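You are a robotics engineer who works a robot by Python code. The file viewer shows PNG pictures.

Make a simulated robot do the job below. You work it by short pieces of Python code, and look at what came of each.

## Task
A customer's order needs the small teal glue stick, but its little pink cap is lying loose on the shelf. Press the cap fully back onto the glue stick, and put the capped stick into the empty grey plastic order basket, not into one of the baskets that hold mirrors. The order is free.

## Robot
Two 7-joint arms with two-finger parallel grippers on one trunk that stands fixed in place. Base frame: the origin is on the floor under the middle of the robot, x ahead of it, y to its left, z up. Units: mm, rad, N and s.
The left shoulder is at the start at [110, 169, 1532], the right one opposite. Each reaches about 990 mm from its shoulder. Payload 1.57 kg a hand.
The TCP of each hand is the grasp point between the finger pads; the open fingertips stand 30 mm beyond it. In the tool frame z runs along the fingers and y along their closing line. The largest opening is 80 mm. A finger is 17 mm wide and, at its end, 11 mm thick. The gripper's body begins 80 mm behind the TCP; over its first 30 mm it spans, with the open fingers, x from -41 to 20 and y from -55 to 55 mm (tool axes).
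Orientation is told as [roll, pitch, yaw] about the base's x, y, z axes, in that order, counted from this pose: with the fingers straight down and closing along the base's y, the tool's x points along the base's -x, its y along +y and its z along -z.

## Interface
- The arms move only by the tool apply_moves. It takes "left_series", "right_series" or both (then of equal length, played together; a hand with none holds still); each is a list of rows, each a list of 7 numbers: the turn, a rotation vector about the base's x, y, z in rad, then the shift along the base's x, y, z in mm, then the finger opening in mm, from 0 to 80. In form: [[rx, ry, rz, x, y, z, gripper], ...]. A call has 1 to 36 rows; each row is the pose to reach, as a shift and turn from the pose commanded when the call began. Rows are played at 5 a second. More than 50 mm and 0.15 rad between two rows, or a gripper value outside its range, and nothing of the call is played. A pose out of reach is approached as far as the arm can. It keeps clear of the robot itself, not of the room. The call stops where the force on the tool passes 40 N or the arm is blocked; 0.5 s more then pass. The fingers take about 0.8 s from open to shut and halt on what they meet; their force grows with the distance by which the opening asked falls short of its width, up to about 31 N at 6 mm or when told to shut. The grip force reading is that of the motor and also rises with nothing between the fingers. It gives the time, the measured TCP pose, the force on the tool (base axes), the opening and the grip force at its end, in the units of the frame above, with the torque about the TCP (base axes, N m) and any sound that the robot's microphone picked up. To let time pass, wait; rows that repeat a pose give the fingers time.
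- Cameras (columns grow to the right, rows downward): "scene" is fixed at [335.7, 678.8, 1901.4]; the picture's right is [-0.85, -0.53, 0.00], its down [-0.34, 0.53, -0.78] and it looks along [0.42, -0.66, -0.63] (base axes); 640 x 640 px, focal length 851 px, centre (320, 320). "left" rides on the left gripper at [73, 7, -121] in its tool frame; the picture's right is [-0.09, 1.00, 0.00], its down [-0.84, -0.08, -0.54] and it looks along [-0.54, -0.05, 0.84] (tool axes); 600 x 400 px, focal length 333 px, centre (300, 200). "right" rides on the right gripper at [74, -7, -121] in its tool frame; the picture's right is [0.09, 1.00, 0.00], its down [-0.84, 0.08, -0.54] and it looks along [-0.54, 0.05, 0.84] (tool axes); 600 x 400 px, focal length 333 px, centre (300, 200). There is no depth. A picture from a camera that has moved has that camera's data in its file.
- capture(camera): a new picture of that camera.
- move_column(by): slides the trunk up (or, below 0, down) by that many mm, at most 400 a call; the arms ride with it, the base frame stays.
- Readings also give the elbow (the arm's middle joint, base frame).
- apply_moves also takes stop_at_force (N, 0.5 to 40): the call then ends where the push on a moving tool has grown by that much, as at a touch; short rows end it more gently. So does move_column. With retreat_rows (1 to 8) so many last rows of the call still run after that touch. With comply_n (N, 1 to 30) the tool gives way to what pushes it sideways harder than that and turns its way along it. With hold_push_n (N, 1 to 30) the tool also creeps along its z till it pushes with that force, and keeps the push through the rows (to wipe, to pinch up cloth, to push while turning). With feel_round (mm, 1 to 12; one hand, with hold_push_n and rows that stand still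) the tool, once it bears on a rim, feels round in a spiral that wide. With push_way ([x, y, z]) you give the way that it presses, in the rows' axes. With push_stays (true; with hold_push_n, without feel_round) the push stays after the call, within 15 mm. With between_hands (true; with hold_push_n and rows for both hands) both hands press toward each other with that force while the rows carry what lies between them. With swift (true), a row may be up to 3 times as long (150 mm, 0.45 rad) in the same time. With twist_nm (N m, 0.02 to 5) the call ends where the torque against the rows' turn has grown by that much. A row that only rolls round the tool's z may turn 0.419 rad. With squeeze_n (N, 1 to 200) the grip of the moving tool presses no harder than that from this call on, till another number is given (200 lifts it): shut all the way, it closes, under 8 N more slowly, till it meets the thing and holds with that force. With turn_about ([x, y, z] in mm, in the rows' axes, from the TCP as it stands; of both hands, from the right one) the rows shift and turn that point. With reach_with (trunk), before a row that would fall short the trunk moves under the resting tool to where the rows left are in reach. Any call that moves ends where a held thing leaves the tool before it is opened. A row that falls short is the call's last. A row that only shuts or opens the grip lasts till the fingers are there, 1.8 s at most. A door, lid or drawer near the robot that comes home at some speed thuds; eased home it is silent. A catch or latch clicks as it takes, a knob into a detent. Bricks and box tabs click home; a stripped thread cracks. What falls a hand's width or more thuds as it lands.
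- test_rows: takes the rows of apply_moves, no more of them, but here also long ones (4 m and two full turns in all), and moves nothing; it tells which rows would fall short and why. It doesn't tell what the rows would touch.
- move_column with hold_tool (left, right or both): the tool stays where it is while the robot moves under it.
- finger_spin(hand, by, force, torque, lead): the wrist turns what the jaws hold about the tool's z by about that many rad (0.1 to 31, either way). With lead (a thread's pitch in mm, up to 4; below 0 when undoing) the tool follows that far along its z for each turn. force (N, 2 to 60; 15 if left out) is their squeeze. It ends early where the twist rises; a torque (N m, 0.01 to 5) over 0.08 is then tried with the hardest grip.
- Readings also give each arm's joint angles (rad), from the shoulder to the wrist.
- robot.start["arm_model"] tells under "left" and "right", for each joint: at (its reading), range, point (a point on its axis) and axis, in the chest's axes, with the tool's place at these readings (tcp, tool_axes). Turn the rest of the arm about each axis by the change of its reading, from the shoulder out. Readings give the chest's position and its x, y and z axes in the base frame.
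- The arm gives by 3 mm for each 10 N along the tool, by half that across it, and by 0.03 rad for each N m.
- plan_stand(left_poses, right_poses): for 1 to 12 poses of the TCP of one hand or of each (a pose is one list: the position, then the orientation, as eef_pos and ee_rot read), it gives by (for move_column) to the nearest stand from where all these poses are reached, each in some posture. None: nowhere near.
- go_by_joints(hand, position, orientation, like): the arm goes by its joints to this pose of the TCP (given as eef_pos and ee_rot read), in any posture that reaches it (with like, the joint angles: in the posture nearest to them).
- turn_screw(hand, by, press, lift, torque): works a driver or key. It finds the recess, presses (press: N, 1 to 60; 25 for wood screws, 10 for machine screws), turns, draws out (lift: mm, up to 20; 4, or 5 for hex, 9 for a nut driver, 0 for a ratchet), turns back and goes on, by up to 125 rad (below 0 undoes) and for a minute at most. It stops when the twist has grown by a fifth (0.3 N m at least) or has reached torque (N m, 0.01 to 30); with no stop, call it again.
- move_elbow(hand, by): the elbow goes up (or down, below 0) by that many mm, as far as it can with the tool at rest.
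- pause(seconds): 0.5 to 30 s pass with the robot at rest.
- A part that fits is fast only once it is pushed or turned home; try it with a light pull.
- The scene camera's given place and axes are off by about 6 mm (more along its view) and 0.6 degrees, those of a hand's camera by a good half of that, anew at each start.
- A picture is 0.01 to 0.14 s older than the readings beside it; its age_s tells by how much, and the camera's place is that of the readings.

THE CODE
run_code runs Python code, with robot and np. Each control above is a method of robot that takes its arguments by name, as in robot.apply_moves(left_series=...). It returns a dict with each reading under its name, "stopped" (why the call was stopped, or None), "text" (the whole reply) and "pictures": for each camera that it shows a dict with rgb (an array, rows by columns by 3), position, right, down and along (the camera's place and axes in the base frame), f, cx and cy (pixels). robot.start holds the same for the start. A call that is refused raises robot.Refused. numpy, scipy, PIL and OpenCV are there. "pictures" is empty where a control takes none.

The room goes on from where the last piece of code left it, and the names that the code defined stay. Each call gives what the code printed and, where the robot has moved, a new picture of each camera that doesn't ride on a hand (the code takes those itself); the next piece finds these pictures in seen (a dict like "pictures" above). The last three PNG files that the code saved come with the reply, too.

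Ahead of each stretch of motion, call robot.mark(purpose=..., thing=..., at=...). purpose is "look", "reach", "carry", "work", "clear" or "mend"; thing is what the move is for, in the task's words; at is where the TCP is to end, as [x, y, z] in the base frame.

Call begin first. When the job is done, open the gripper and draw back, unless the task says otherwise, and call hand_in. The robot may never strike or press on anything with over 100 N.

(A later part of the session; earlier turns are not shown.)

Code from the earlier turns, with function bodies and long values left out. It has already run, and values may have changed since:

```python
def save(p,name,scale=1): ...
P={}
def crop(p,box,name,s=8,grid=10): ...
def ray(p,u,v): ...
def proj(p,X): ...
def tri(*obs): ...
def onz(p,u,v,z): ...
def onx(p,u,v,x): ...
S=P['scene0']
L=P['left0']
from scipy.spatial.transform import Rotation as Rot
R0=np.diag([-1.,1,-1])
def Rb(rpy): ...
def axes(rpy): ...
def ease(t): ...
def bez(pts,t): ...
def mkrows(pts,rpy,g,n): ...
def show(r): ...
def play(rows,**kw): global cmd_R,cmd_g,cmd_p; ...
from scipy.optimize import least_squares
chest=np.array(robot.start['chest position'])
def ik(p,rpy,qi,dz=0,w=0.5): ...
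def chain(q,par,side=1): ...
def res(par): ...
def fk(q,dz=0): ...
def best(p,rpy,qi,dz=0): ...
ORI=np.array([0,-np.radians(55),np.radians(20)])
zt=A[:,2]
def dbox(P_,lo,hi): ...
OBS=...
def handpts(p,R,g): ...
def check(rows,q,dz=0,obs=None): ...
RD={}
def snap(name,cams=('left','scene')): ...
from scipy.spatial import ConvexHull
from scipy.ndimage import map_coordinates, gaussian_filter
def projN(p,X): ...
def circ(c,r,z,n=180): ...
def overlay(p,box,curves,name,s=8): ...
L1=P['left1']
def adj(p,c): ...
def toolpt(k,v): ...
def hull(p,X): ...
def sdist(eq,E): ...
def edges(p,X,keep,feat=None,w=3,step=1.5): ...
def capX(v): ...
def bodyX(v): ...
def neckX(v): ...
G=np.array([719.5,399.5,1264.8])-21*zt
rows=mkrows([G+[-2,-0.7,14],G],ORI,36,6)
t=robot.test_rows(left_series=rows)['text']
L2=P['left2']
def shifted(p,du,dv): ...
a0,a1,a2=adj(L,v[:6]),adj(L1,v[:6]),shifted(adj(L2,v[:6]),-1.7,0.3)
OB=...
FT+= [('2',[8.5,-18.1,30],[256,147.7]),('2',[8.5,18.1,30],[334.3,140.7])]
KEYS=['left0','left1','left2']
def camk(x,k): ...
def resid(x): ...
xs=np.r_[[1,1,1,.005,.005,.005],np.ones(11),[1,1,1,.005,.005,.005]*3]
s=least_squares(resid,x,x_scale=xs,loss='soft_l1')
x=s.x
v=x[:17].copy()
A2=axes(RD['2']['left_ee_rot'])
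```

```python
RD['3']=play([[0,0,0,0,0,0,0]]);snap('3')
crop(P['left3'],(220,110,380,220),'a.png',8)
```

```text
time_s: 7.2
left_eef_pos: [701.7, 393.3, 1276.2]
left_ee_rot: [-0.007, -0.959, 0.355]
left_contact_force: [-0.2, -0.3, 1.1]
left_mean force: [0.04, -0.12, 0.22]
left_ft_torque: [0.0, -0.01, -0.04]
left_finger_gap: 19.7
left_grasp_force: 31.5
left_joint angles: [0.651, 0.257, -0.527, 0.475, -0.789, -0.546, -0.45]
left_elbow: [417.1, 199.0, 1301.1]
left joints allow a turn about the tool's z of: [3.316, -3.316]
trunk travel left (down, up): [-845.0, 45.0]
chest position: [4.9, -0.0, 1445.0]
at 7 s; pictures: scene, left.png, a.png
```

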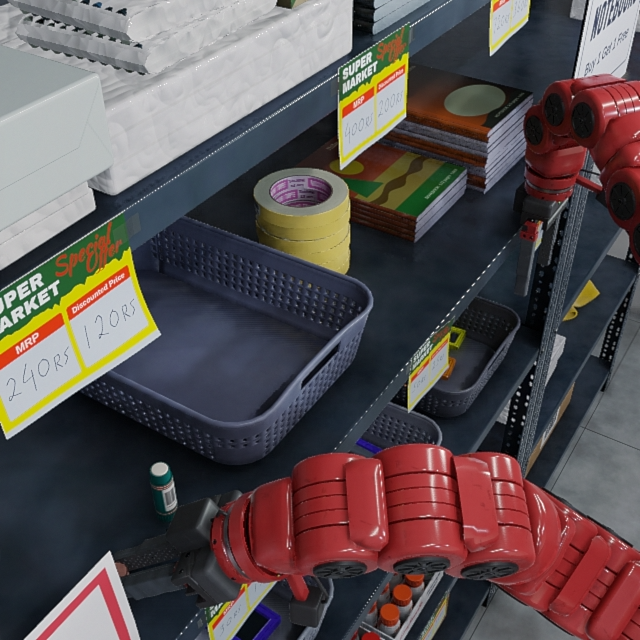

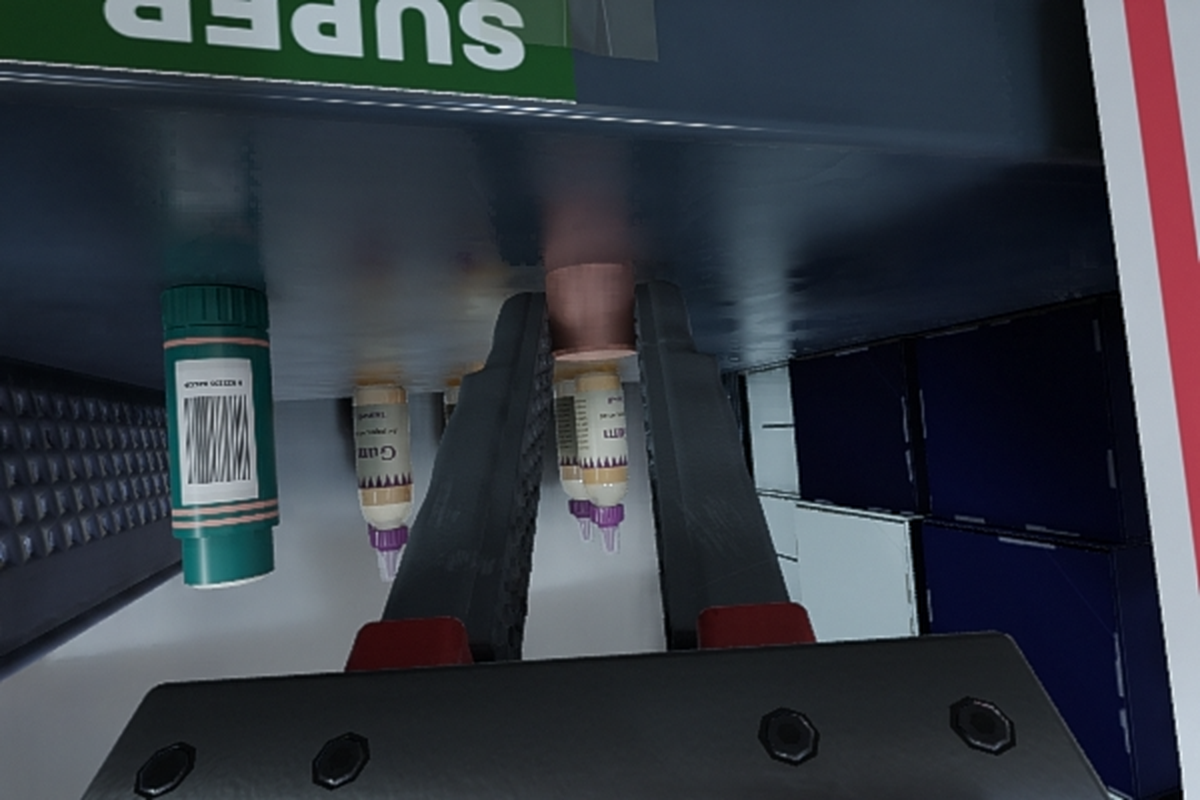

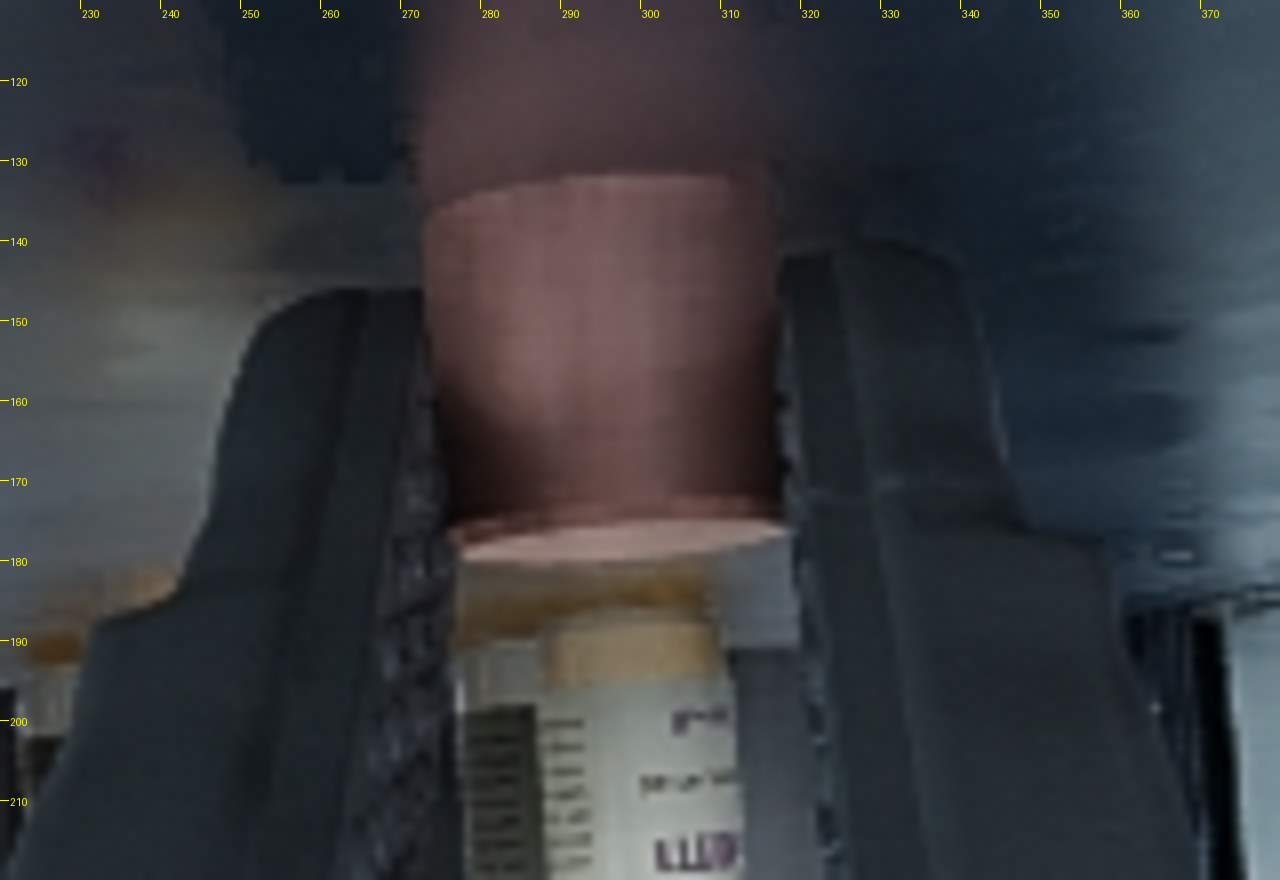

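```python
OBS['shelf']=([644,-500,1215],[1050,600,1250]);OBS['stick']=([724.5,305.5,1250],[746,327,1315])
p3=np.array(RD['3']['left_eef_pos']);D=np.r_[v[11:13]-v[7:9],72.5]
cmd_p=p3.copy();cmd_R=Rb(RD['3']['left_ee_rot']);ORI3=np.array(RD['3']['left_ee_rot'])
T=p3+D
rows=mkrows([p3+[0,0,70],p3+[3,-12,92],p3+[12,-62,86],T],ORI3,0,11)
check(rows,np.array(RD['3']['left_joint angles']),obs=['stick','sign','basket'])
t=robot.test_rows(left_series=rows)['text'];print(t)
ok=min(dbox(handpts(cmd_p+r[3:6],axes(ORI3),22),*OBS['stick']) for r in rows)>8
if t.startswith('every') and ok:
    robot.mark(purpose='carry',thing='pink cap',at=[float(x) for x in T])
    RD['4']=play(rows);snap('4');print(T)
    crop(P['left4'],(220,0,380,200),'a.png',6)
    crop(P['scene4'],(120,420,220,530),'b.png',9)
```

```text
[ 702.  393. 1283.] [ 0.65  0.26 -0.53  0.47 -0.79 -0.55 -0.44] 0 {'stick': (57, 102), 'sign': (19, 59), 'basket': (54, 80)}
[ 702.  393. 1298.] [ 0.65  0.27 -0.53  0.47 -0.81 -0.56 -0.43] 0 {'stick': (56, 109), 'sign': (19, 59), 'basket': (53, 86)}
[ 702.  390. 1318.] [ 0.66  0.29 -0.53  0.47 -0.82 -0.57 -0.41] 0 {'stick': (54, 118), 'sign': (22, 61), 'basket': (56, 94)}
[ 704.  385. 1337.] [ 0.65  0.31 -0.54  0.46 -0.84 -0.58 -0.39] 0 {'stick': (49, 127), 'sign': (27, 66), 'basket': (61, 102)}
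[ 706.  375. 1350.] [ 0.64  0.32 -0.54  0.46 -0.87 -0.59 -0.36] 0 {'stick': (42, 133), 'sign': (37, 75), 'basket': (65, 105)}
[ 708.  361. 1357.] [ 0.6   0.33 -0.54  0.46 -0.9  -0.59 -0.34] 0 {'stick': (33, 136), 'sign': (52, 88), 'basket': (66, 104)}
[ 711.  345. 1359.] [ 0.56  0.33 -0.54  0.46 -0.93 -0.59 -0.33] 0 {'stick': (22, 135), 'sign': (68, 102), 'basket': (65, 99)}
[ 714.  330. 1357.] [ 0.52  0.33 -0.54  0.46 -0.96 -0.59 -0.31] 0 {'stick': (17, 133), 'sign': (83, 116), 'basket': (53, 94)}
[ 716.  319. 1353.] [ 0.49  0.33 -0.54  0.46 -0.98 -0.58 -0.3 ] 0 {'stick': (13, 130), 'sign': (94, 126), 'basket': (42, 88)}
[ 718.  312. 1350.] [ 0.47  0.32 -0.54  0.46 -1.   -0.58 -0.3 ] 0 {'stick': (10, 128), 'sign': (100, 132), 'basket': (35, 85)}
[ 718.  310. 1349.] [ 0.46  0.32 -0.54  0.46 -1.   -0.58 -0.29] 0 {'stick': (9, 128), 'sign': (102, 134), 'basket': (32, 84)}
every row is in reach
time_s: 9.9
left_eef_pos: [717.3, 310.3, 1349.0]
left_ee_rot: [-0.005, -0.956, 0.353]
left_contact_force: [-0.2, 0.3, 0.9]
left_ft_torque: [-0.03, 0.0, -0.01]
left_finger_gap: 19.7
left_grasp_force: 30.4
left_joint angles: [0.431, 0.328, -0.501, 0.471, -0.96, -0.593, -0.297]
left_elbow: [431.9, 147.3, 1348.2]
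left joints allow a turn about the tool's z of: [2.967, -3.142]
trunk travel left (down, up): [-845.0, 45.0]
chest position: [5.0, -0.3, 1445.0]
[ 717.91264512  310.03613372 1348.7       ]
at 10 s; pictures: scene, left.png, a.png, b.png
```

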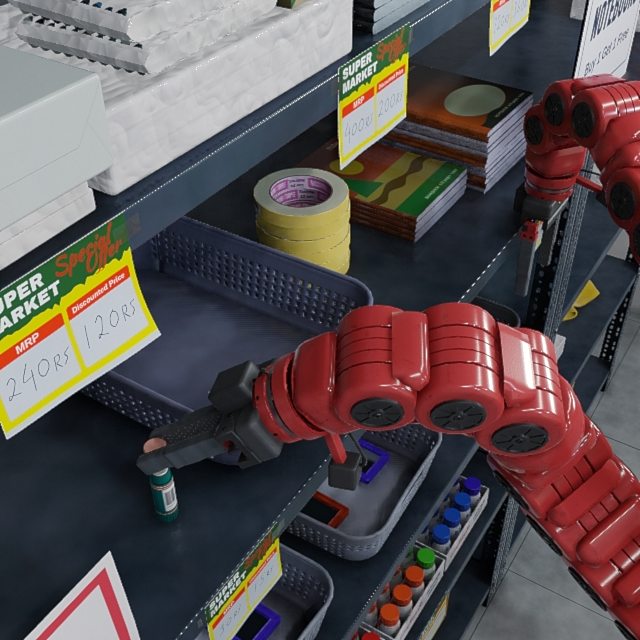

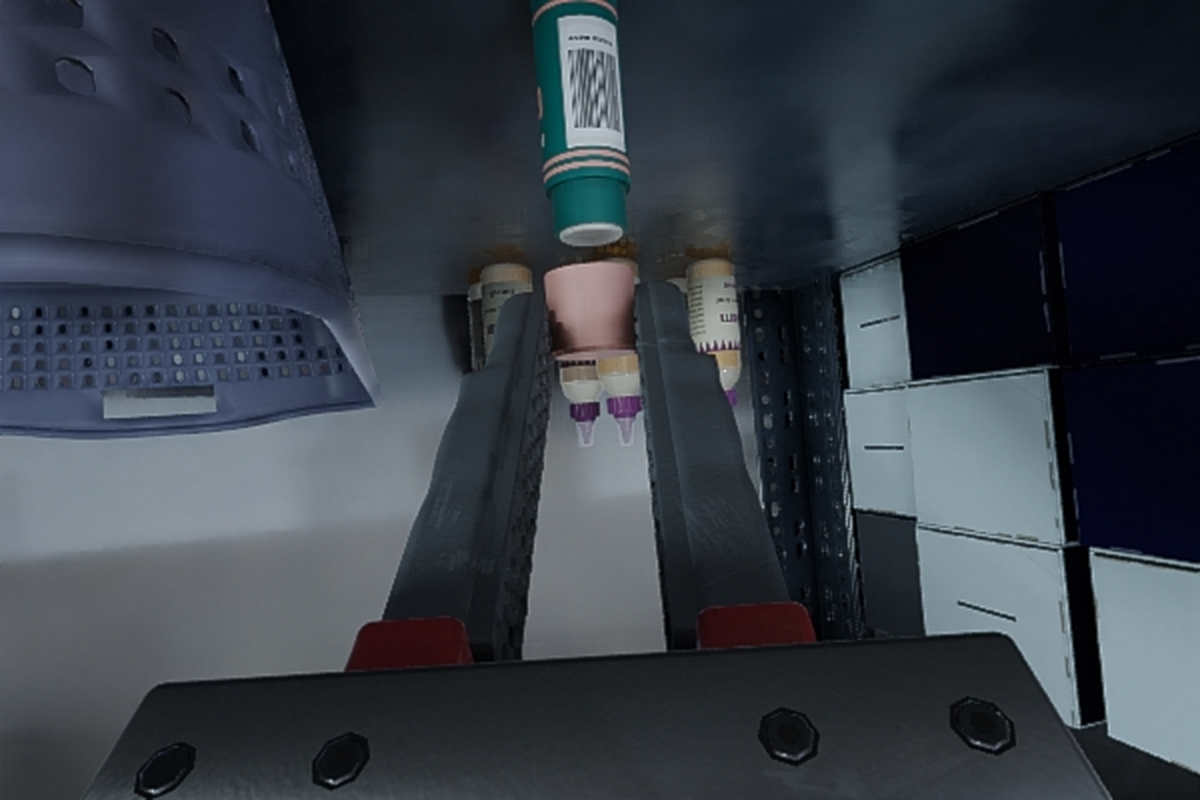

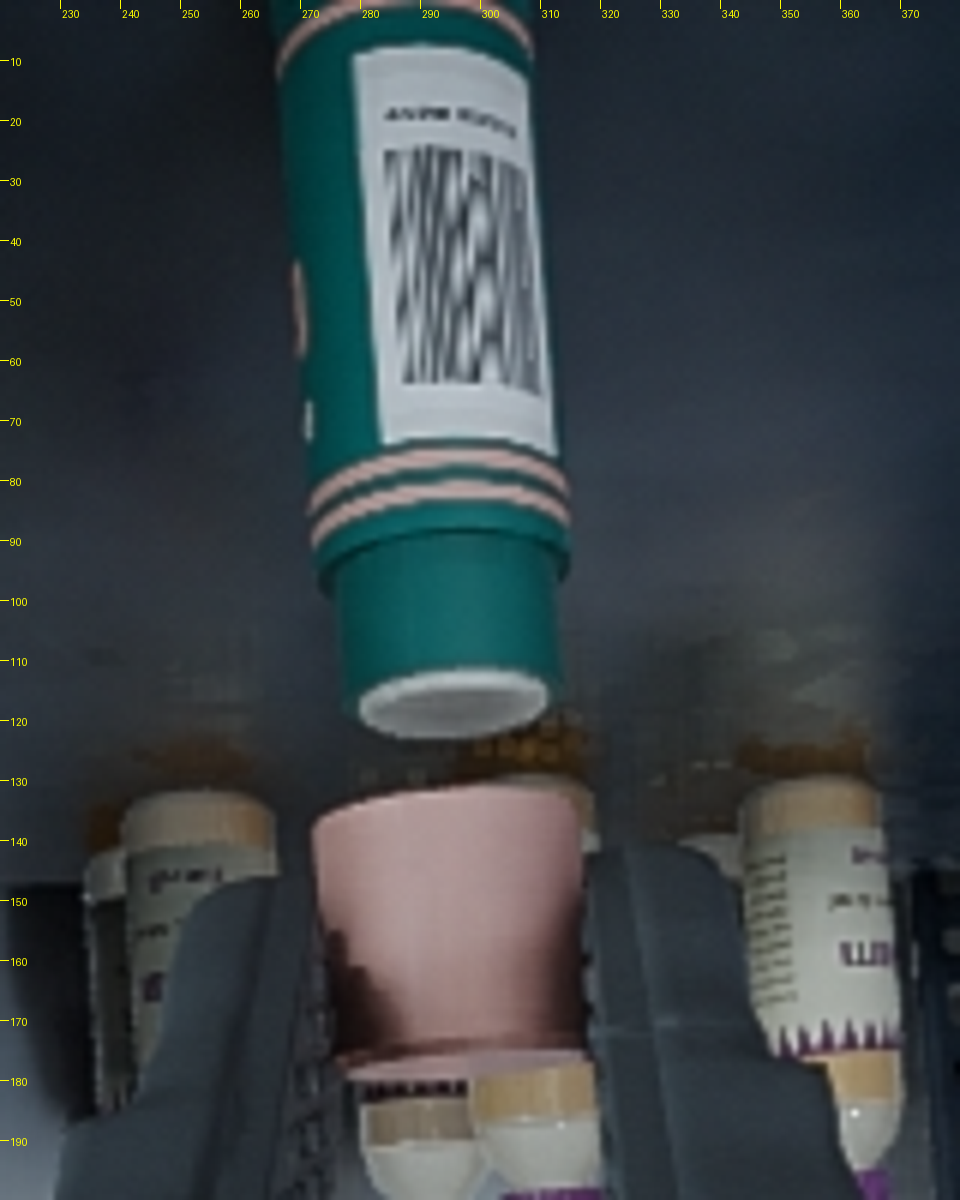

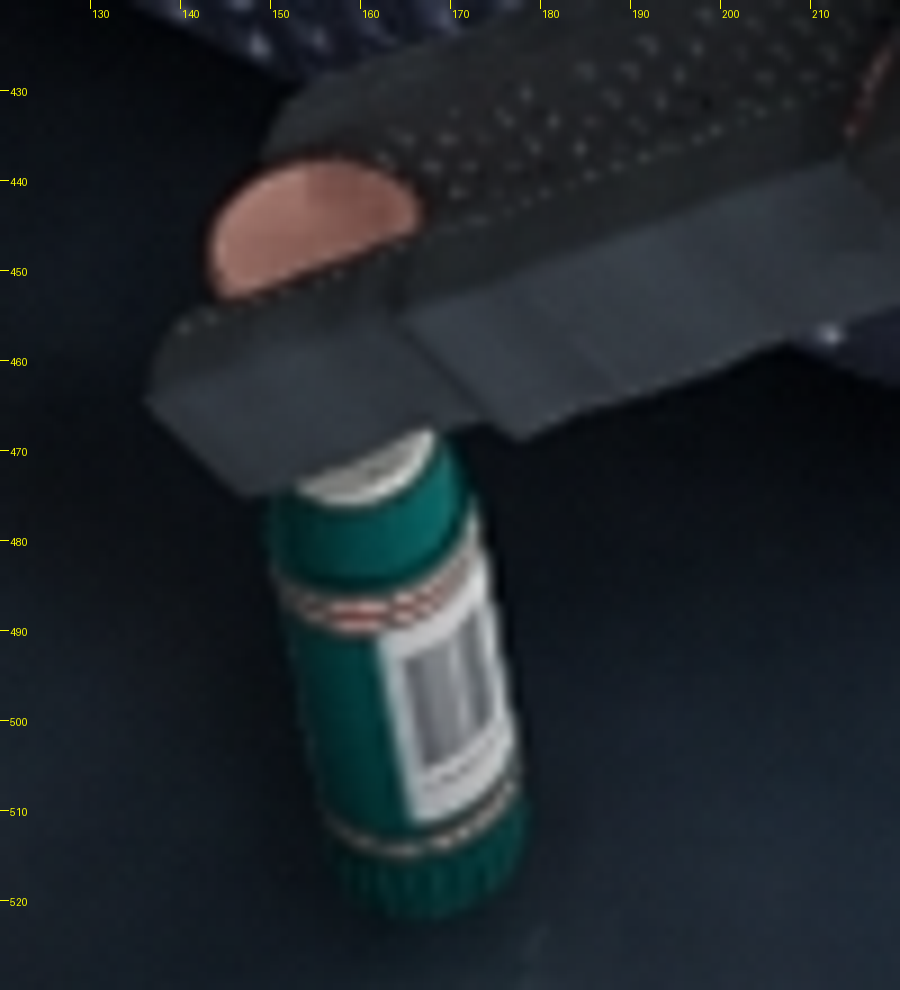

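```python
L4=P['left4'];S4=P['scene4'];S2=P['scene2']
a4=shifted(adj(L4,v[:6]),0,0)
print('pred neck top',proj(a4,np.r_[v[11:13],v[6]+64]))
def glueX(v): return np.r_[circ(v[11:13],7.6,v[6]+v[16]),circ(v[11:13],7.4,v[6]+v[16]+1.0)]
teal=lambda im:(im[...,1]-im[...,0])
d=np.array([295.5,117.8])-proj(a4,np.r_[v[11:13],v[6]+64]);a4=shifted(a4,*d)
KEYS=['left0','left1','left2','left4']
OB=OB[:8]+[('left4',bodyX,edges(a4,bodyX(v),lambda u,w:15<w<92,w=2)),('left4',neckX,edges(a4,neckX(v),lambda u,w:100<w<114,feat=teal,w=2)),('left4',glueX,edges(a4,glueX(v),lambda u,w:True,w=2)),('left1',glueX,edges(camk(x,'left1'),glueX(v),lambda u,w:w>205,w=2))]
x=np.r_[x[:35],np.zeros(6)];xs=np.r_[[1,1,1,.005,.005,.005],np.ones(11),[1,1,1,.005,.005,.005]*4]
s=least_squares(resid,x,x_scale=xs,loss='soft_l1');x=s.x;v=x[:17].copy()
print(x[:6].round(4),x[6:17].round(2),s.cost);print(x[17:].reshape(-1,6).round(4))
for k,fn,E in OB: print(k,fn.__name__,len(E),sdist(hull(camk(x,k),fn(v))[1],E).mean().round(2),sdist(hull(camk(x,k),fn(v))[1],E).std().round(2))
# cap in hand: same depth in the camera as in view 2
c2,c4=camk(x,'left2'),camk(x,'left4')
def B(p): return np.c_[p['right'],p['down'],p['along']]
for h in (0,19.5):
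    pc=B(c2).T@(np.r_[v[7:9],v[6]+h]-c2['position']);pc[0]-=0.5
    X=B(c4)@pc+c4['position'];print('cap',h,X.round(2),proj(c4,X).round(1),'offset',(X[:2]-v[11:13]).round(2))
# scene
Sx=shifted(S2,*(np.array([159.7,469])-proj(S2,np.r_[v[11:13],v[6]+63.5])))
E=edges(Sx,glueX(v),lambda u,w:True,w=1.5,step=1)
sg=least_squares(lambda z:sdist(hull(shifted(Sx,z[0],z[1]),glueX(v))[1],E)-z[2],[0,0,0],loss='soft_l1',f_scale=.2);print(sg.x,sg.fun.std())
Sx=shifted(Sx,*sg.x[:2]);Sy=dict(Sx);Sy['rgb']=S4['rgb']
fw=np.array([np.cos(.35),np.sin(.35),0]);lf=np.array([-fw[1],fw[0],0])
def capAt(c): return capX(v)-np.r_[v[7:9],v[6]]+c
base=np.r_[v[11:13],v[6]+72.8]
E=edges(Sy,capAt(base+fw),lambda u,w:w<451-(u-144)*0.36,w=2,step=1)
sc_=least_squares(lambda z:sdist(hull(Sy,capAt(base+fw*z[0]+[0,0,z[1]]))[1],E)-z[2],[0,0,0],loss='soft_l1',f_scale=.2);print('scene: cap fwd, up, grow',sc_.x,sc_.fun.std())
overlay(Sy,(120,420,220,530),[capAt(base)[::4],bodyX(v)[::4],glueX(v)[::4]],'b.png',9)
overlay(c4,(240,60,350,200),[capAt(base)[::4],neckX(v)[::4],glueX(v)[::4]],'a.png',8)
for z in (1320,1330,1340,1350): print(z,[onz(Sx,u,w,z)[:2].tolist() for u,w in [(110,372),(180,405),(230,424),(275,410),(320,355),(371,302),(350,279),(190,219)]],'L',[onz(c4,u,w,z)[:2].tolist() for u,w in [(0,130),(100,137),(170,158),(188,202),(60,218)]])
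print('base',[onz(Sx,u,w,1250)[:2].tolist() for u,w in [(85,394),(170,439),(235,465),(275,446),(350,365)]])
```

```text
pred neck top [293.31726919 120.25431919]
[ 3.261   1.7715  1.6528  0.0111 -0.0055  0.0091] [1250.57  717.57  399.14   10.44   19.22  732.65  317.01   10.15   52.7     8.68   61.68] 105.88941922634031
[[ 0.1122  0.2074  0.2993 -0.0009  0.0003 -0.002 ]
 [-0.3012  0.0562  0.5669  0.0001 -0.0024  0.001 ]
 [ 0.3329 -0.1052 -0.2956  0.0001  0.0013 -0.0001]
 [-0.0004  0.1437 -3.4046  0.0002  0.      0.0018]]
left1 capX 114 -0.0 0.17
left0 capX 66 0.05 0.13
left2 capX 66 -0.09 0.38
left1 bodyX 138 -0.0 0.3
left2 bodyX 116 0.24 0.59
left0 bodyX 7 0.0 0.22
left1 neckX 17 0.15 0.5
left2 neckX 54 -0.04 0.35
left4 bodyX 104 -0.28 0.54
left4 neckX 18 0.09 0.24
left4 glueX 49 0.01 0.14
left1 glueX 30 0.05 0.22
cap 0 [ 730.23  314.7  1322.85] [294.1 137.1] offset [-2.43 -2.31]
cap 19.5 [ 730.25  314.71 1342.34] [297.5 177.9] offset [-2.4 -2.3]
[-0.16207367 -1.00589189  0.12598527] 0.11743720571244572
scene: cap fwd, up, grow [ 0.66694152  1.06968913 -0.38254058] 0.13889243543883598
1320 [[855.1, 249.1], [764.6, 248.2], [708.1, 242.8], [682.7, 204.6], [688.8, 113.0], [688.5, 5.9], [730.7, -19.4], [970.6, -22.5]] L [[727.3, 201.7], [738.4, 231.4], [787.4, 255.2], [1161.9, 252.3], [1406.9, -14.8]]
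1330 [[846.1, 256.5], [757.2, 255.6], [701.7, 250.3], [676.7, 212.7], [682.8, 122.7], [682.5, 17.4], [724.0, -7.4], [959.6, -10.4]] L [[691.6, 218.3], [700.0, 240.7], [737.1, 258.7], [1020.2, 256.6], [1205.5, 54.6]]
1340 [[837.2, 263.9], [749.8, 263.0], [695.3, 257.8], [670.7, 220.9], [676.7, 132.5], [676.4, 29.0], [717.2, 4.7], [948.7, 1.6]] L [[656.0, 234.9], [661.6, 250.1], [686.8, 262.3], [878.6, 260.8], [1004.1, 124.0]]
1350 [[828.3, 271.3], [742.4, 270.5], [688.9, 265.3], [664.8, 229.1], [670.6, 142.2], [670.3, 40.6], [710.4, 16.7], [937.8, 13.7]] L [[620.3, 251.5], [623.3, 259.5], [636.4, 265.9], [737.0, 265.1], [802.8, 193.4]]
base [[915.9, 239.0], [792.8, 241.2], [714.2, 233.8], [694.7, 190.8], [693.0, 41.3]]
at 10 s; pictures: b.png, a.png
```

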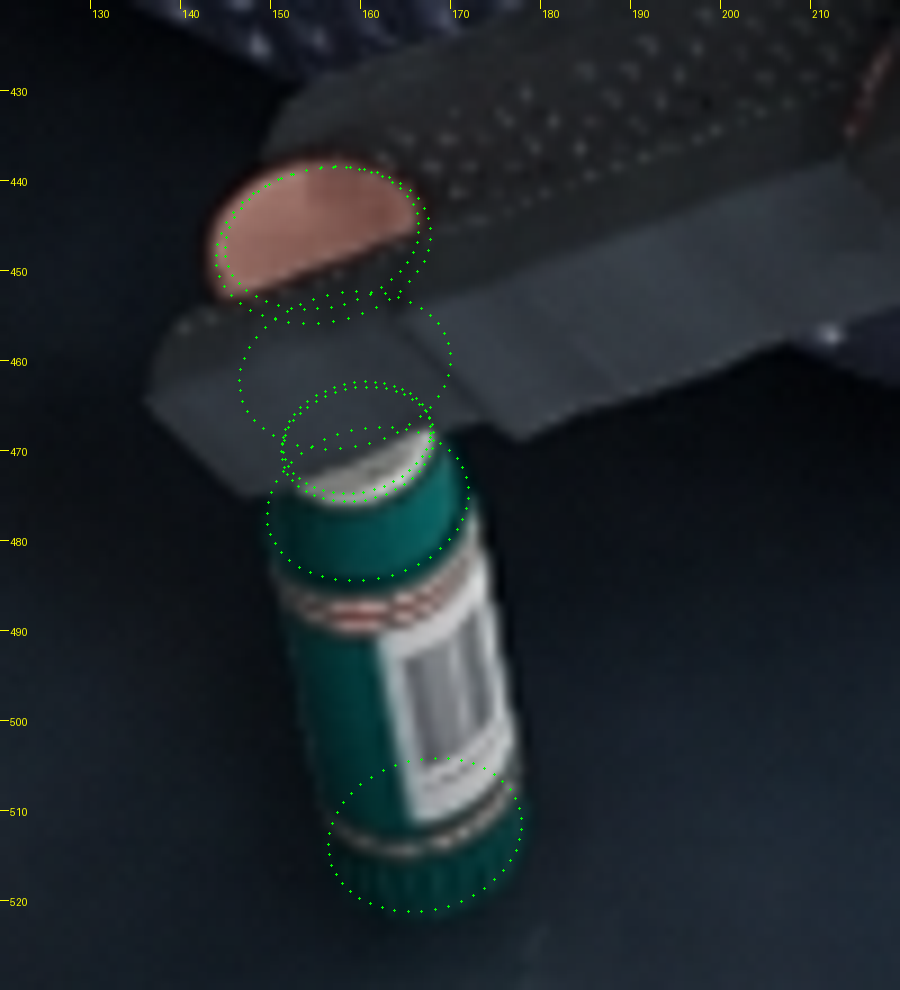

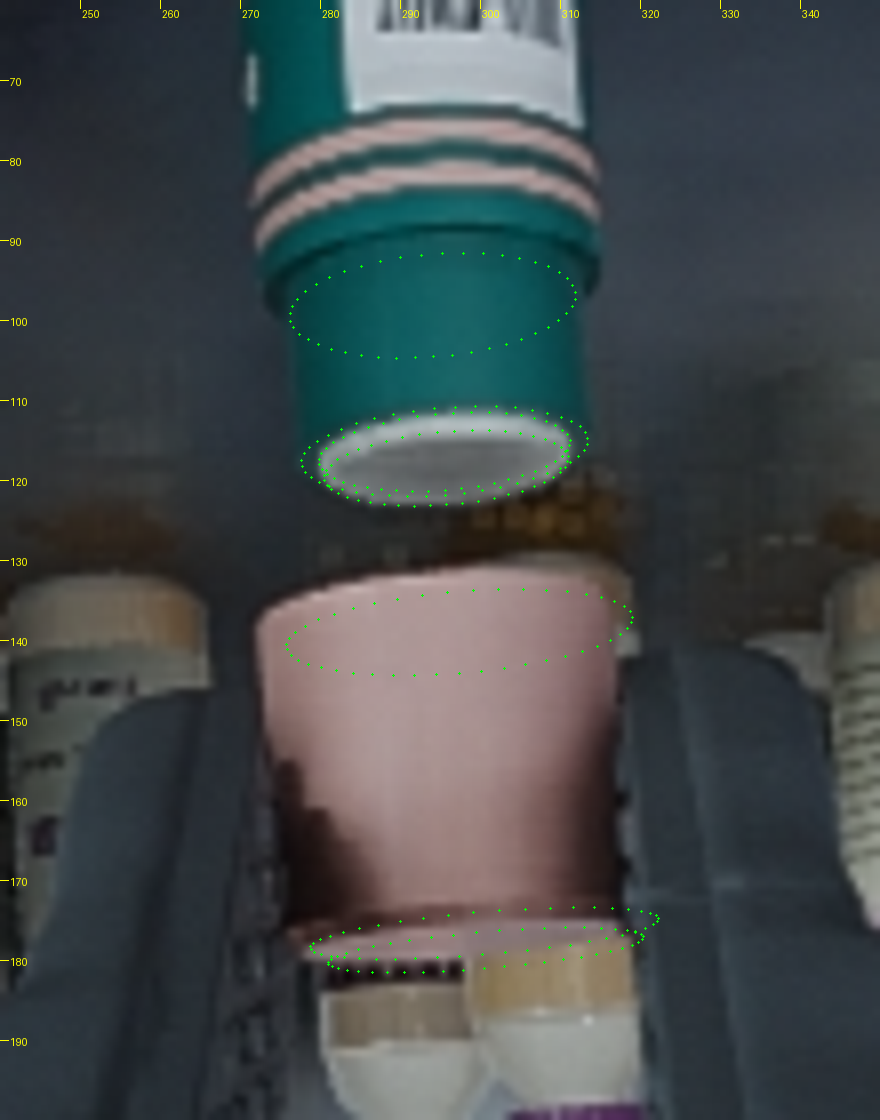

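```python
def near_arc(p,c,r,z,span=1.0,n=25):
    a0=np.arctan2(p['position'][1]-c[1],p['position'][0]-c[0]);a=a0+np.linspace(-span,span,n)
    return np.c_[c[0]+r*np.cos(a),c[1]+r*np.sin(a),np.full(n,z)]
def stripe(p,c,r,z,vmid,w=2.6):
    U=projN(p,near_arc(p,c,r,z));U[:,1]+=vmid-U[12,1];img=p['rgb'][...,0].astype(float);out=[];ts=np.arange(-w,w+.01,.1)
    for u,w_ in U:
        for it in range(3):
            pr=map_coordinates(img,[w_+ts-.5,np.full(len(ts),u-.5)],order=1,mode='nearest');pr=np.maximum(pr-(pr.max()*.4+pr.min()*.6),0);w_=w_+(pr@ts)/pr.sum()
        if w_>2.5: out.append([u,w_])
    return np.array(out)
ST=[];hs=[11.5,46.3,48.8]
for k,vm in [('left1',[90,168.5,174.3]),('left2',[169.3,253.5,259.5]),('left4',[-0.5,76,81.6]),('left0',[320.3])]:
    for i,m in enumerate(vm): ST.append((k,i,stripe(camk(x,k),v[11:13],v[13],v[6]+hs[i],m)))
Ecap4=edges(shifted(c4,-3,-2),capAt(base),lambda u,w:w<141 and (u<297 or w>137),w=2,step=1)
Ecap3=np.array([[273,139],[273.2,144],[317,137],[280,134],[290,132.3],[300,131.7],[308,132],[285,180],[295,179.9],[305,179],[313,177.8]])
Es_glue=edges(Sx,glueX(v),lambda u,w:True,w=1.5,step=1)
Es_cap4=E
S0x=dict(Sx);S0x['rgb']=S['rgb'];dd=np.array([116.5,572])-proj(S0x,np.r_[v[7:9],v[6]+19]);print(dd)
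Es_cap0=edges(shifted(S0x,*dd),capX(v),lambda u,w:u>117+(w-562)*0.36,w=2,step=1)
def resid2(y):
    x=y[:41];v=x[:17];n=x[17:].reshape(-1,6);h=y[41:44];cs=y[44:50];off=y[50:53];b=y[53:]
    o=[v[:3]/3.5,v[3:6]/0.006,[(v[14]-52)*.5,(v[16]-62.2)*.5],(n[:,:3]/0.4).ravel(),(n[:,3:]/0.002).ravel(),cs[:3]/6,cs[3:]/.01,b/.4]
    C={k:camk(x,k) for k in KEYS}
    def e(p,X,E,bb,sg=0.3): return (sdist(hull(p,X)[1],E)-bb)/sg*min(1,np.sqrt(12/len(E)))
    for i,(k,fn,E) in enumerate(OB): o.append(e(C[k],fn(v),E,b[i],0.7 if fn is bodyX else .3))
    for k,t,u in FT: o.append((proj(adj(P['left'+k],v[:6]),toolpt(k,np.array(t)+[0,.55*np.sign(t[1]),0]))-u)*np.array([1,.3]))
    for k,i,E in ST:
        U=projN(C[k],near_arc(C[k],v[11:13],v[13],v[6]+h[i],1.3,60));U=U[np.argsort(U[:,0])]
        o.append((np.interp(E[:,0],U[:,0],U[:,1])-E[:,1])/0.4)
    sc=adj(S,cs);XC=capX(v)-np.r_[v[7:9],0]+np.r_[v[11:13],72.8]+fw*off[0]+lf*off[1]+[0,0,off[2]]
    o+=[e(C['left4'],XC,Ecap4,b[12]),e(C['left4'],XC,Ecap3,b[13],.5)]
    o+=[USE*e(sc,glueX(v),Es_glue,b[14]),USE*e(sc,XC,Es_cap4,b[15]),USE*e(sc,capX(v),Es_cap0,b[16])]
    o.append([((capX(v).mean(0)-C['left2']['position'])@C['left2']['along']-(XC.mean(0)-C['left4']['position'])@C['left4']['along'])/.3])
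    return np.concatenate(o)
y0=np.r_[x[:17],np.zeros(24),hs,np.zeros(6),np.zeros(3),np.zeros(17)];ys=np.r_[xs,np.ones(3),[1,1,1,.005,.005,.005],np.ones(20)]
for USE in (0,1):
    s=least_squares(resid2,y0,x_scale=ys,max_nfev=30);y=s.x
    sd=np.sqrt(np.diag(np.linalg.inv(s.jac.T@s.jac)))
    print(USE,y[:6].round(4),y[6:17].round(2),round(s.cost,1),'off fwd,left,up',y[50:53].round(2),sd[50:53].round(2));print(y[17:41].reshape(-1,6).round(4),y[41:50].round(3),y[53:].round(2))
```

```text
[-0.31381379  1.75895937]
0 [ 3.4734 -0.5039  1.948  -0.0001 -0.0062  0.0043] [1250.08  718.26  399.49   10.49   19.31  734.02  316.99   10.25   52.      8.78   62.18] 80.3 off fwd,left,up [-0.07 -1.17 -0.84] [0.69 0.1  0.4 ]
[[-0.0085  0.1893  0.1044 -0.0009  0.0001 -0.0004]
 [-0.1707  0.1869 -0.0087  0.0002 -0.0009 -0.0006]
 [ 0.4804 -0.1119 -0.3057  0.0004  0.001   0.    ]
 [-0.2204 -0.1031  0.1193 -0.0002 -0.0007  0.0015]] [11.59  46.897 49.428  0.    -0.     0.     0.     0.     0.   ] [-0.02  0.11 -0.23 -0.07  0.17 -0.02  0.09 -0.19 -0.72 -0.44 -0.03  0.26  0.34 -0.12 -0.   -0.    0.  ]
1 [ 3.1996 -0.4458  1.6645  0.0014 -0.0047  0.0053] [1249.45  718.9   399.76   10.55   19.46  734.19  316.86   10.27   52.      8.79   62.52] 87.6 off fwd,left,up [ 1.14 -1.27 -0.73] [0.23 0.09 0.35]
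[[ 0.0301  0.1647 -0.0224 -0.0009  0.0004  0.0002]
 [-0.1331  0.1991 -0.0068  0.0001 -0.0011 -0.0001]
 [ 0.49   -0.1834 -0.4761  0.0009  0.0015 -0.0004]
 [-0.3275 -0.1086  0.3535 -0.0001 -0.0012  0.0009]] [11.811 47.216 49.753 -0.196  1.642  5.803  0.003  0.002 -0.   ] [-0.02  0.13 -0.18 -0.13  0.17 -0.07  0.12 -0.15 -0.74 -0.43 -0.03  0.26  0.41 -0.09  0.07 -0.13 -0.03]
at 10 s; pictures: none, as the robot has not moved
```

```python
Y=y.copy();v=Y[:17].copy();hs=Y[41:44];SC=adj(S,Y[44:50])
C4=camk(Y[:41],'left4')
cap4=np.r_[v[11:13],v[6]+72.8]+fw*Y[50]+lf*Y[51]+[0,0,Y[52]]
cap_cam=B(C4).T@(cap4-C4['position'])
def measure(k):
    p=P['left'+k];c=adj(p,v[:6]);E=[]
    for i in range(3):
        U=projN(c,near_arc(c,v[11:13],v[13],v[6]+hs[i]));E.append(stripe(c,v[11:13],v[13],v[6]+hs[i],U[12,1]))
    vs=proj(c,np.r_[v[11:13],v[6]+52])[1]
    Eb=edges(c,bodyX(v),lambda u,w:vs-80<w<vs-5,w=3);En=edges(c,neckX(v),lambda u,w:vs+3<w<min(vs+17,130),feat=teal,w=3) if vs<123 else np.zeros((0,2))
    def f(z):
        cc=adj(p,v[:6]+z);o=[z[:3]/2,z[3:]/.003]
        for i in range(3):
            if len(E[i]):
                U=projN(cc,near_arc(cc,v[11:13],v[13],v[6]+hs[i],1.3,60));U=U[np.argsort(U[:,0])];o.append((np.interp(E[i][:,0],U[:,0],U[:,1])-E[i][:,1])/.4)
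        o.append((sdist(hull(cc,bodyX(v))[1],Eb)-Y[53+8])/1.5)
        if len(En): o.append((sdist(hull(cc,neckX(v))[1],En)-Y[53+9])/.4)
        return np.concatenate(o)
    s=least_squares(f,np.zeros(6),x_scale=[1,1,1,.005,.005,.005],loss='soft_l1');cc=adj(p,v[:6]+s.x)
    for nm,q in (('readings',c),('hand cam',cc)):
        X=B(q)@cap_cam+q['position']-np.r_[v[11:13],v[6]];print(nm,'fwd %.2f left %.2f height %.2f'%(X@fw,X@lf,X[2]))
    Sy=dict(SC);Sy['rgb']=P['scene'+k]['rgb'];b0=np.r_[v[11:13],v[6]]+X;uc,vc=proj(Sy,b0+[0,0,19])
    Es=edges(Sy,capAt(b0),lambda u,w:w<vc+0.5-(u-uc)*0.36,w=2,step=1)
    s2=least_squares(lambda z:sdist(hull(Sy,capAt(b0+fw*z[0]+[0,0,z[1]]))[1],Es)-Y[53+15],[0,0],loss='soft_l1',f_scale=.2)
    print('scene fwd %.2f height %.2f'%(X@fw+s2.x[0],X[2]+s2.x[1]),s2.fun.std().round(2))
    ideal=np.r_[v[11:13],v[6]+X[2]]
    overlay(cc,(235,30,355,200),[capAt(ideal)[::5],neckX(v)[::5]],'a.png',7)
    overlay(Sy,(120,420,220,530),[capAt(ideal)[180::5],bodyX(v)[::5]],'b.png',8)
def line(d,n,g=0): return [[0,0,0,*map(float,np.array(d)*ease(i/n)),g] for i in range(1,n+1)]
measure('4')
d=-0.9*fw+1.25*lf+[0,0,-7]
robot.mark(purpose='carry',thing='pink cap',at=[float(a) for a in cmd_p+d])
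RD['5']=play(line(d,3));snap('5');measure('5')
```

```text
readings fwd 0.81 left -0.77 height 72.20
hand cam fwd 0.81 left -1.25 height 72.18
scene fwd 1.19 height 72.15 0.21
time_s: 10.8
left_eef_pos: [718.5, 310.8, 1342.8]
left_ee_rot: [-0.006, -0.959, 0.356]
left_contact_force: [0.0, -0.4, 0.7]
left_ft_torque: [-0.01, 0.03, 0.01]
left_finger_gap: 19.7
left_grasp_force: 30.7
left_joint angles: [0.426, 0.321, -0.499, 0.475, -0.96, -0.59, -0.307]
left_elbow: [430.5, 145.6, 1343.1]
left joints allow a turn about the tool's z of: [2.967, -3.142]
trunk travel left (down, up): [-845.0, 45.0]
chest position: [5.1, -0.2, 1445.0]
readings fwd 0.64 left 1.91 height 66.45
hand cam fwd 1.51 left 0.48 height 65.70
scene fwd 0.69 height 66.08 0.17
at 11 s; pictures: scene, left.png, a.png, b.png
```

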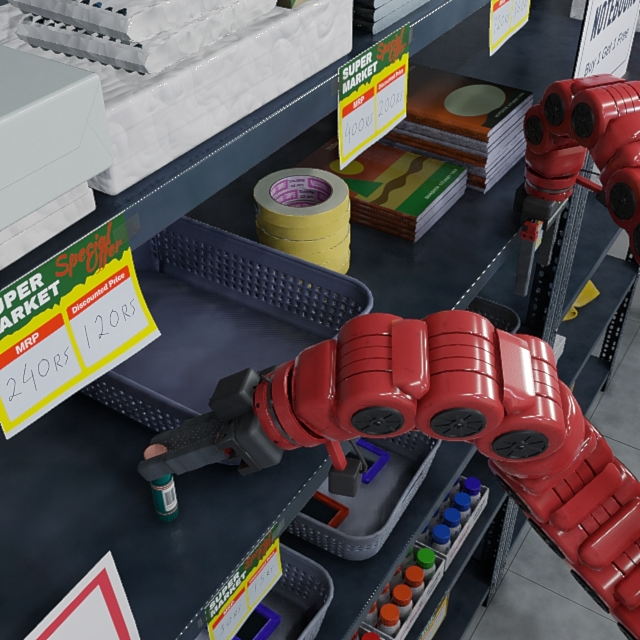

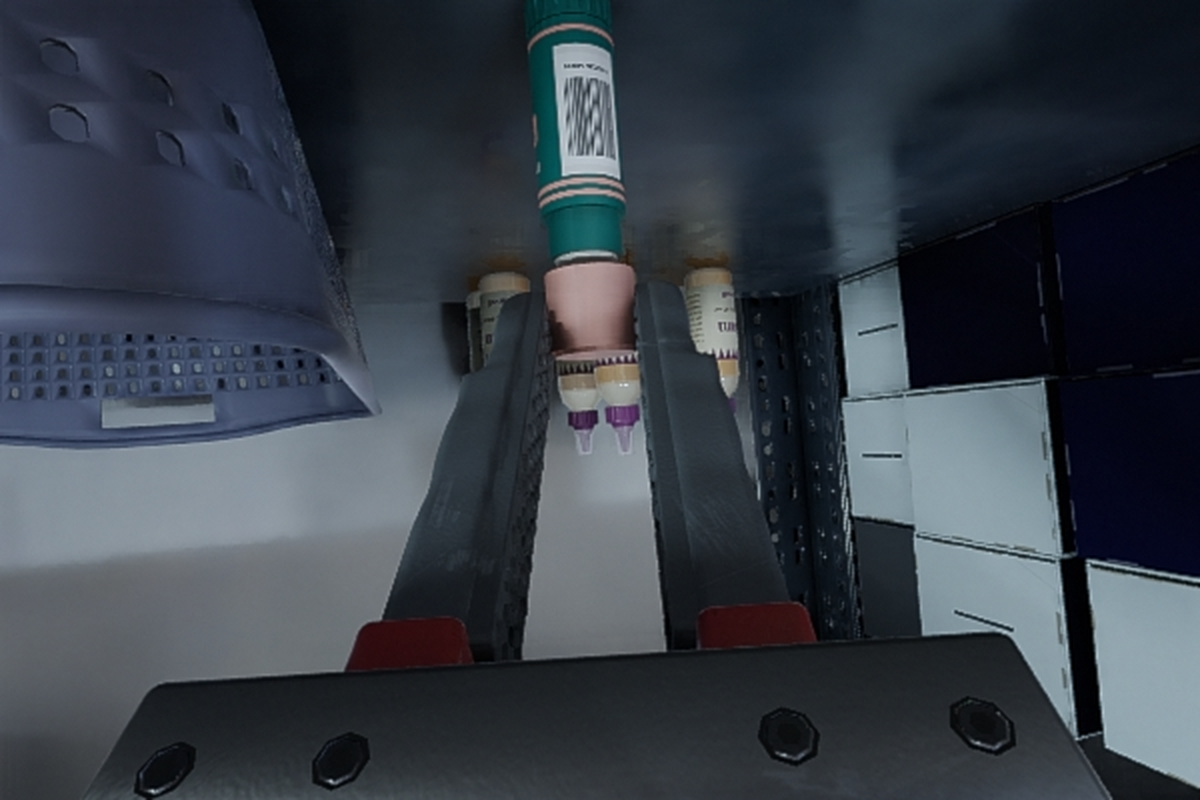

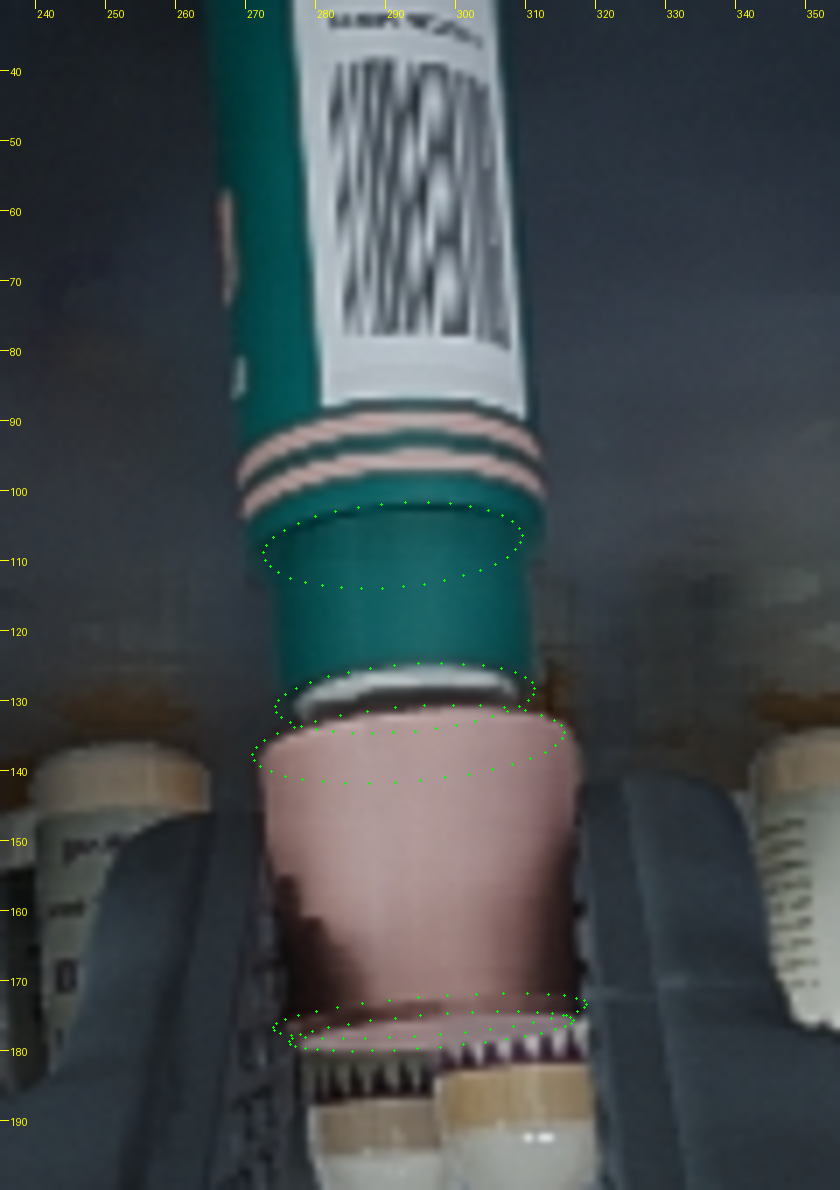

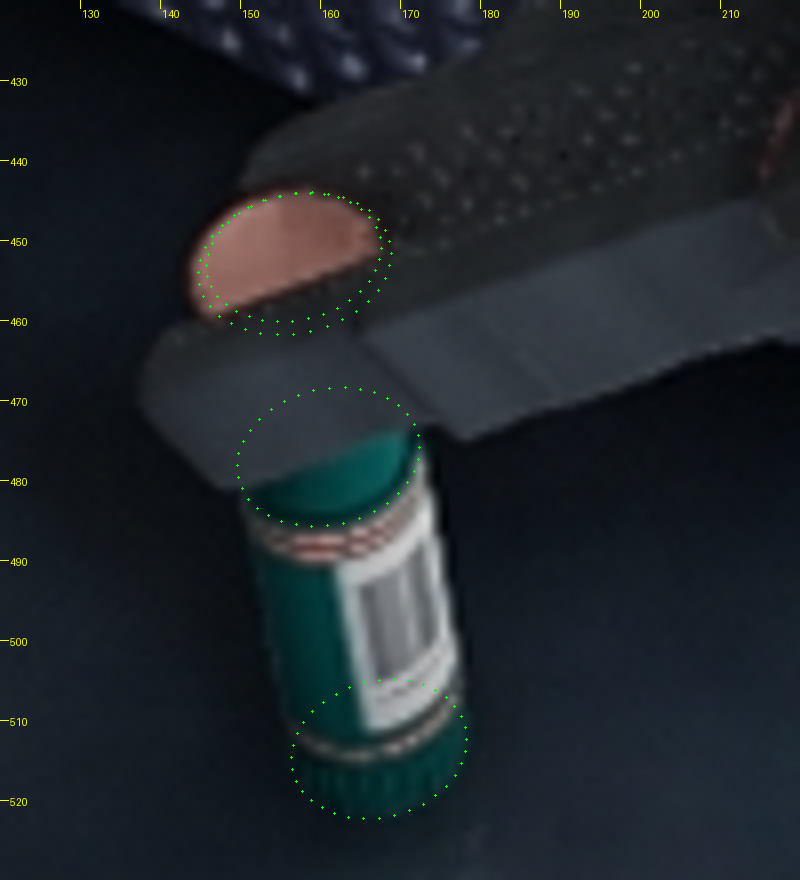

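```python
c_=-0.7*fw-0.5*lf
zs_=[-1.2,-2.2,-3,-3.8,-4.6,-5.4,-6.2,-7,-7.8,-8.6,-9.4,-10.2,-11,-11.8,-12.6,-13.4,-14.2]
rows=[[0,0,0,float(c_[0]),float(c_[1]),z,0] for z in zs_]
robot.mark(purpose='work',thing='pink cap onto the glue stick',at=[float(a) for a in cmd_p+rows[-1][3:6]])
RD['6']=play(rows,stop_at_force=3);snap('6');measure('6')
```

```text
time_s: 14.7
left_eef_pos: [717.8, 309.7, 1330.1]
left_ee_rot: [-0.004, -0.961, 0.354]
left_contact_force: [0.6, 0.4, 1.6]
left_ft_torque: [0.0, -0.08, 0.0]
left_finger_gap: 19.7
left_grasp_force: 30.6
left_joint angles: [0.412, 0.309, -0.497, 0.48, -0.958, -0.579, -0.316]
left_elbow: [427.6, 141.8, 1334.9]
left joints allow a turn about the tool's z of: [3.491, -3.316]
trunk travel left (down, up): [-845.0, 45.0]
chest position: [4.9, -0.2, 1445.0]
stopped in row 17 (left hand): the force on the tool changed by as much as was asked; the commanded pose now lies on the row's line, as far along as the tool got
readings fwd 0.42 left 0.32 height 54.48
hand cam fwd -0.43 left -0.18 height 54.09
scene fwd -0.37 height 54.37 0.17
at 15 s; pictures: scene, left.png, a.png, b.png
```

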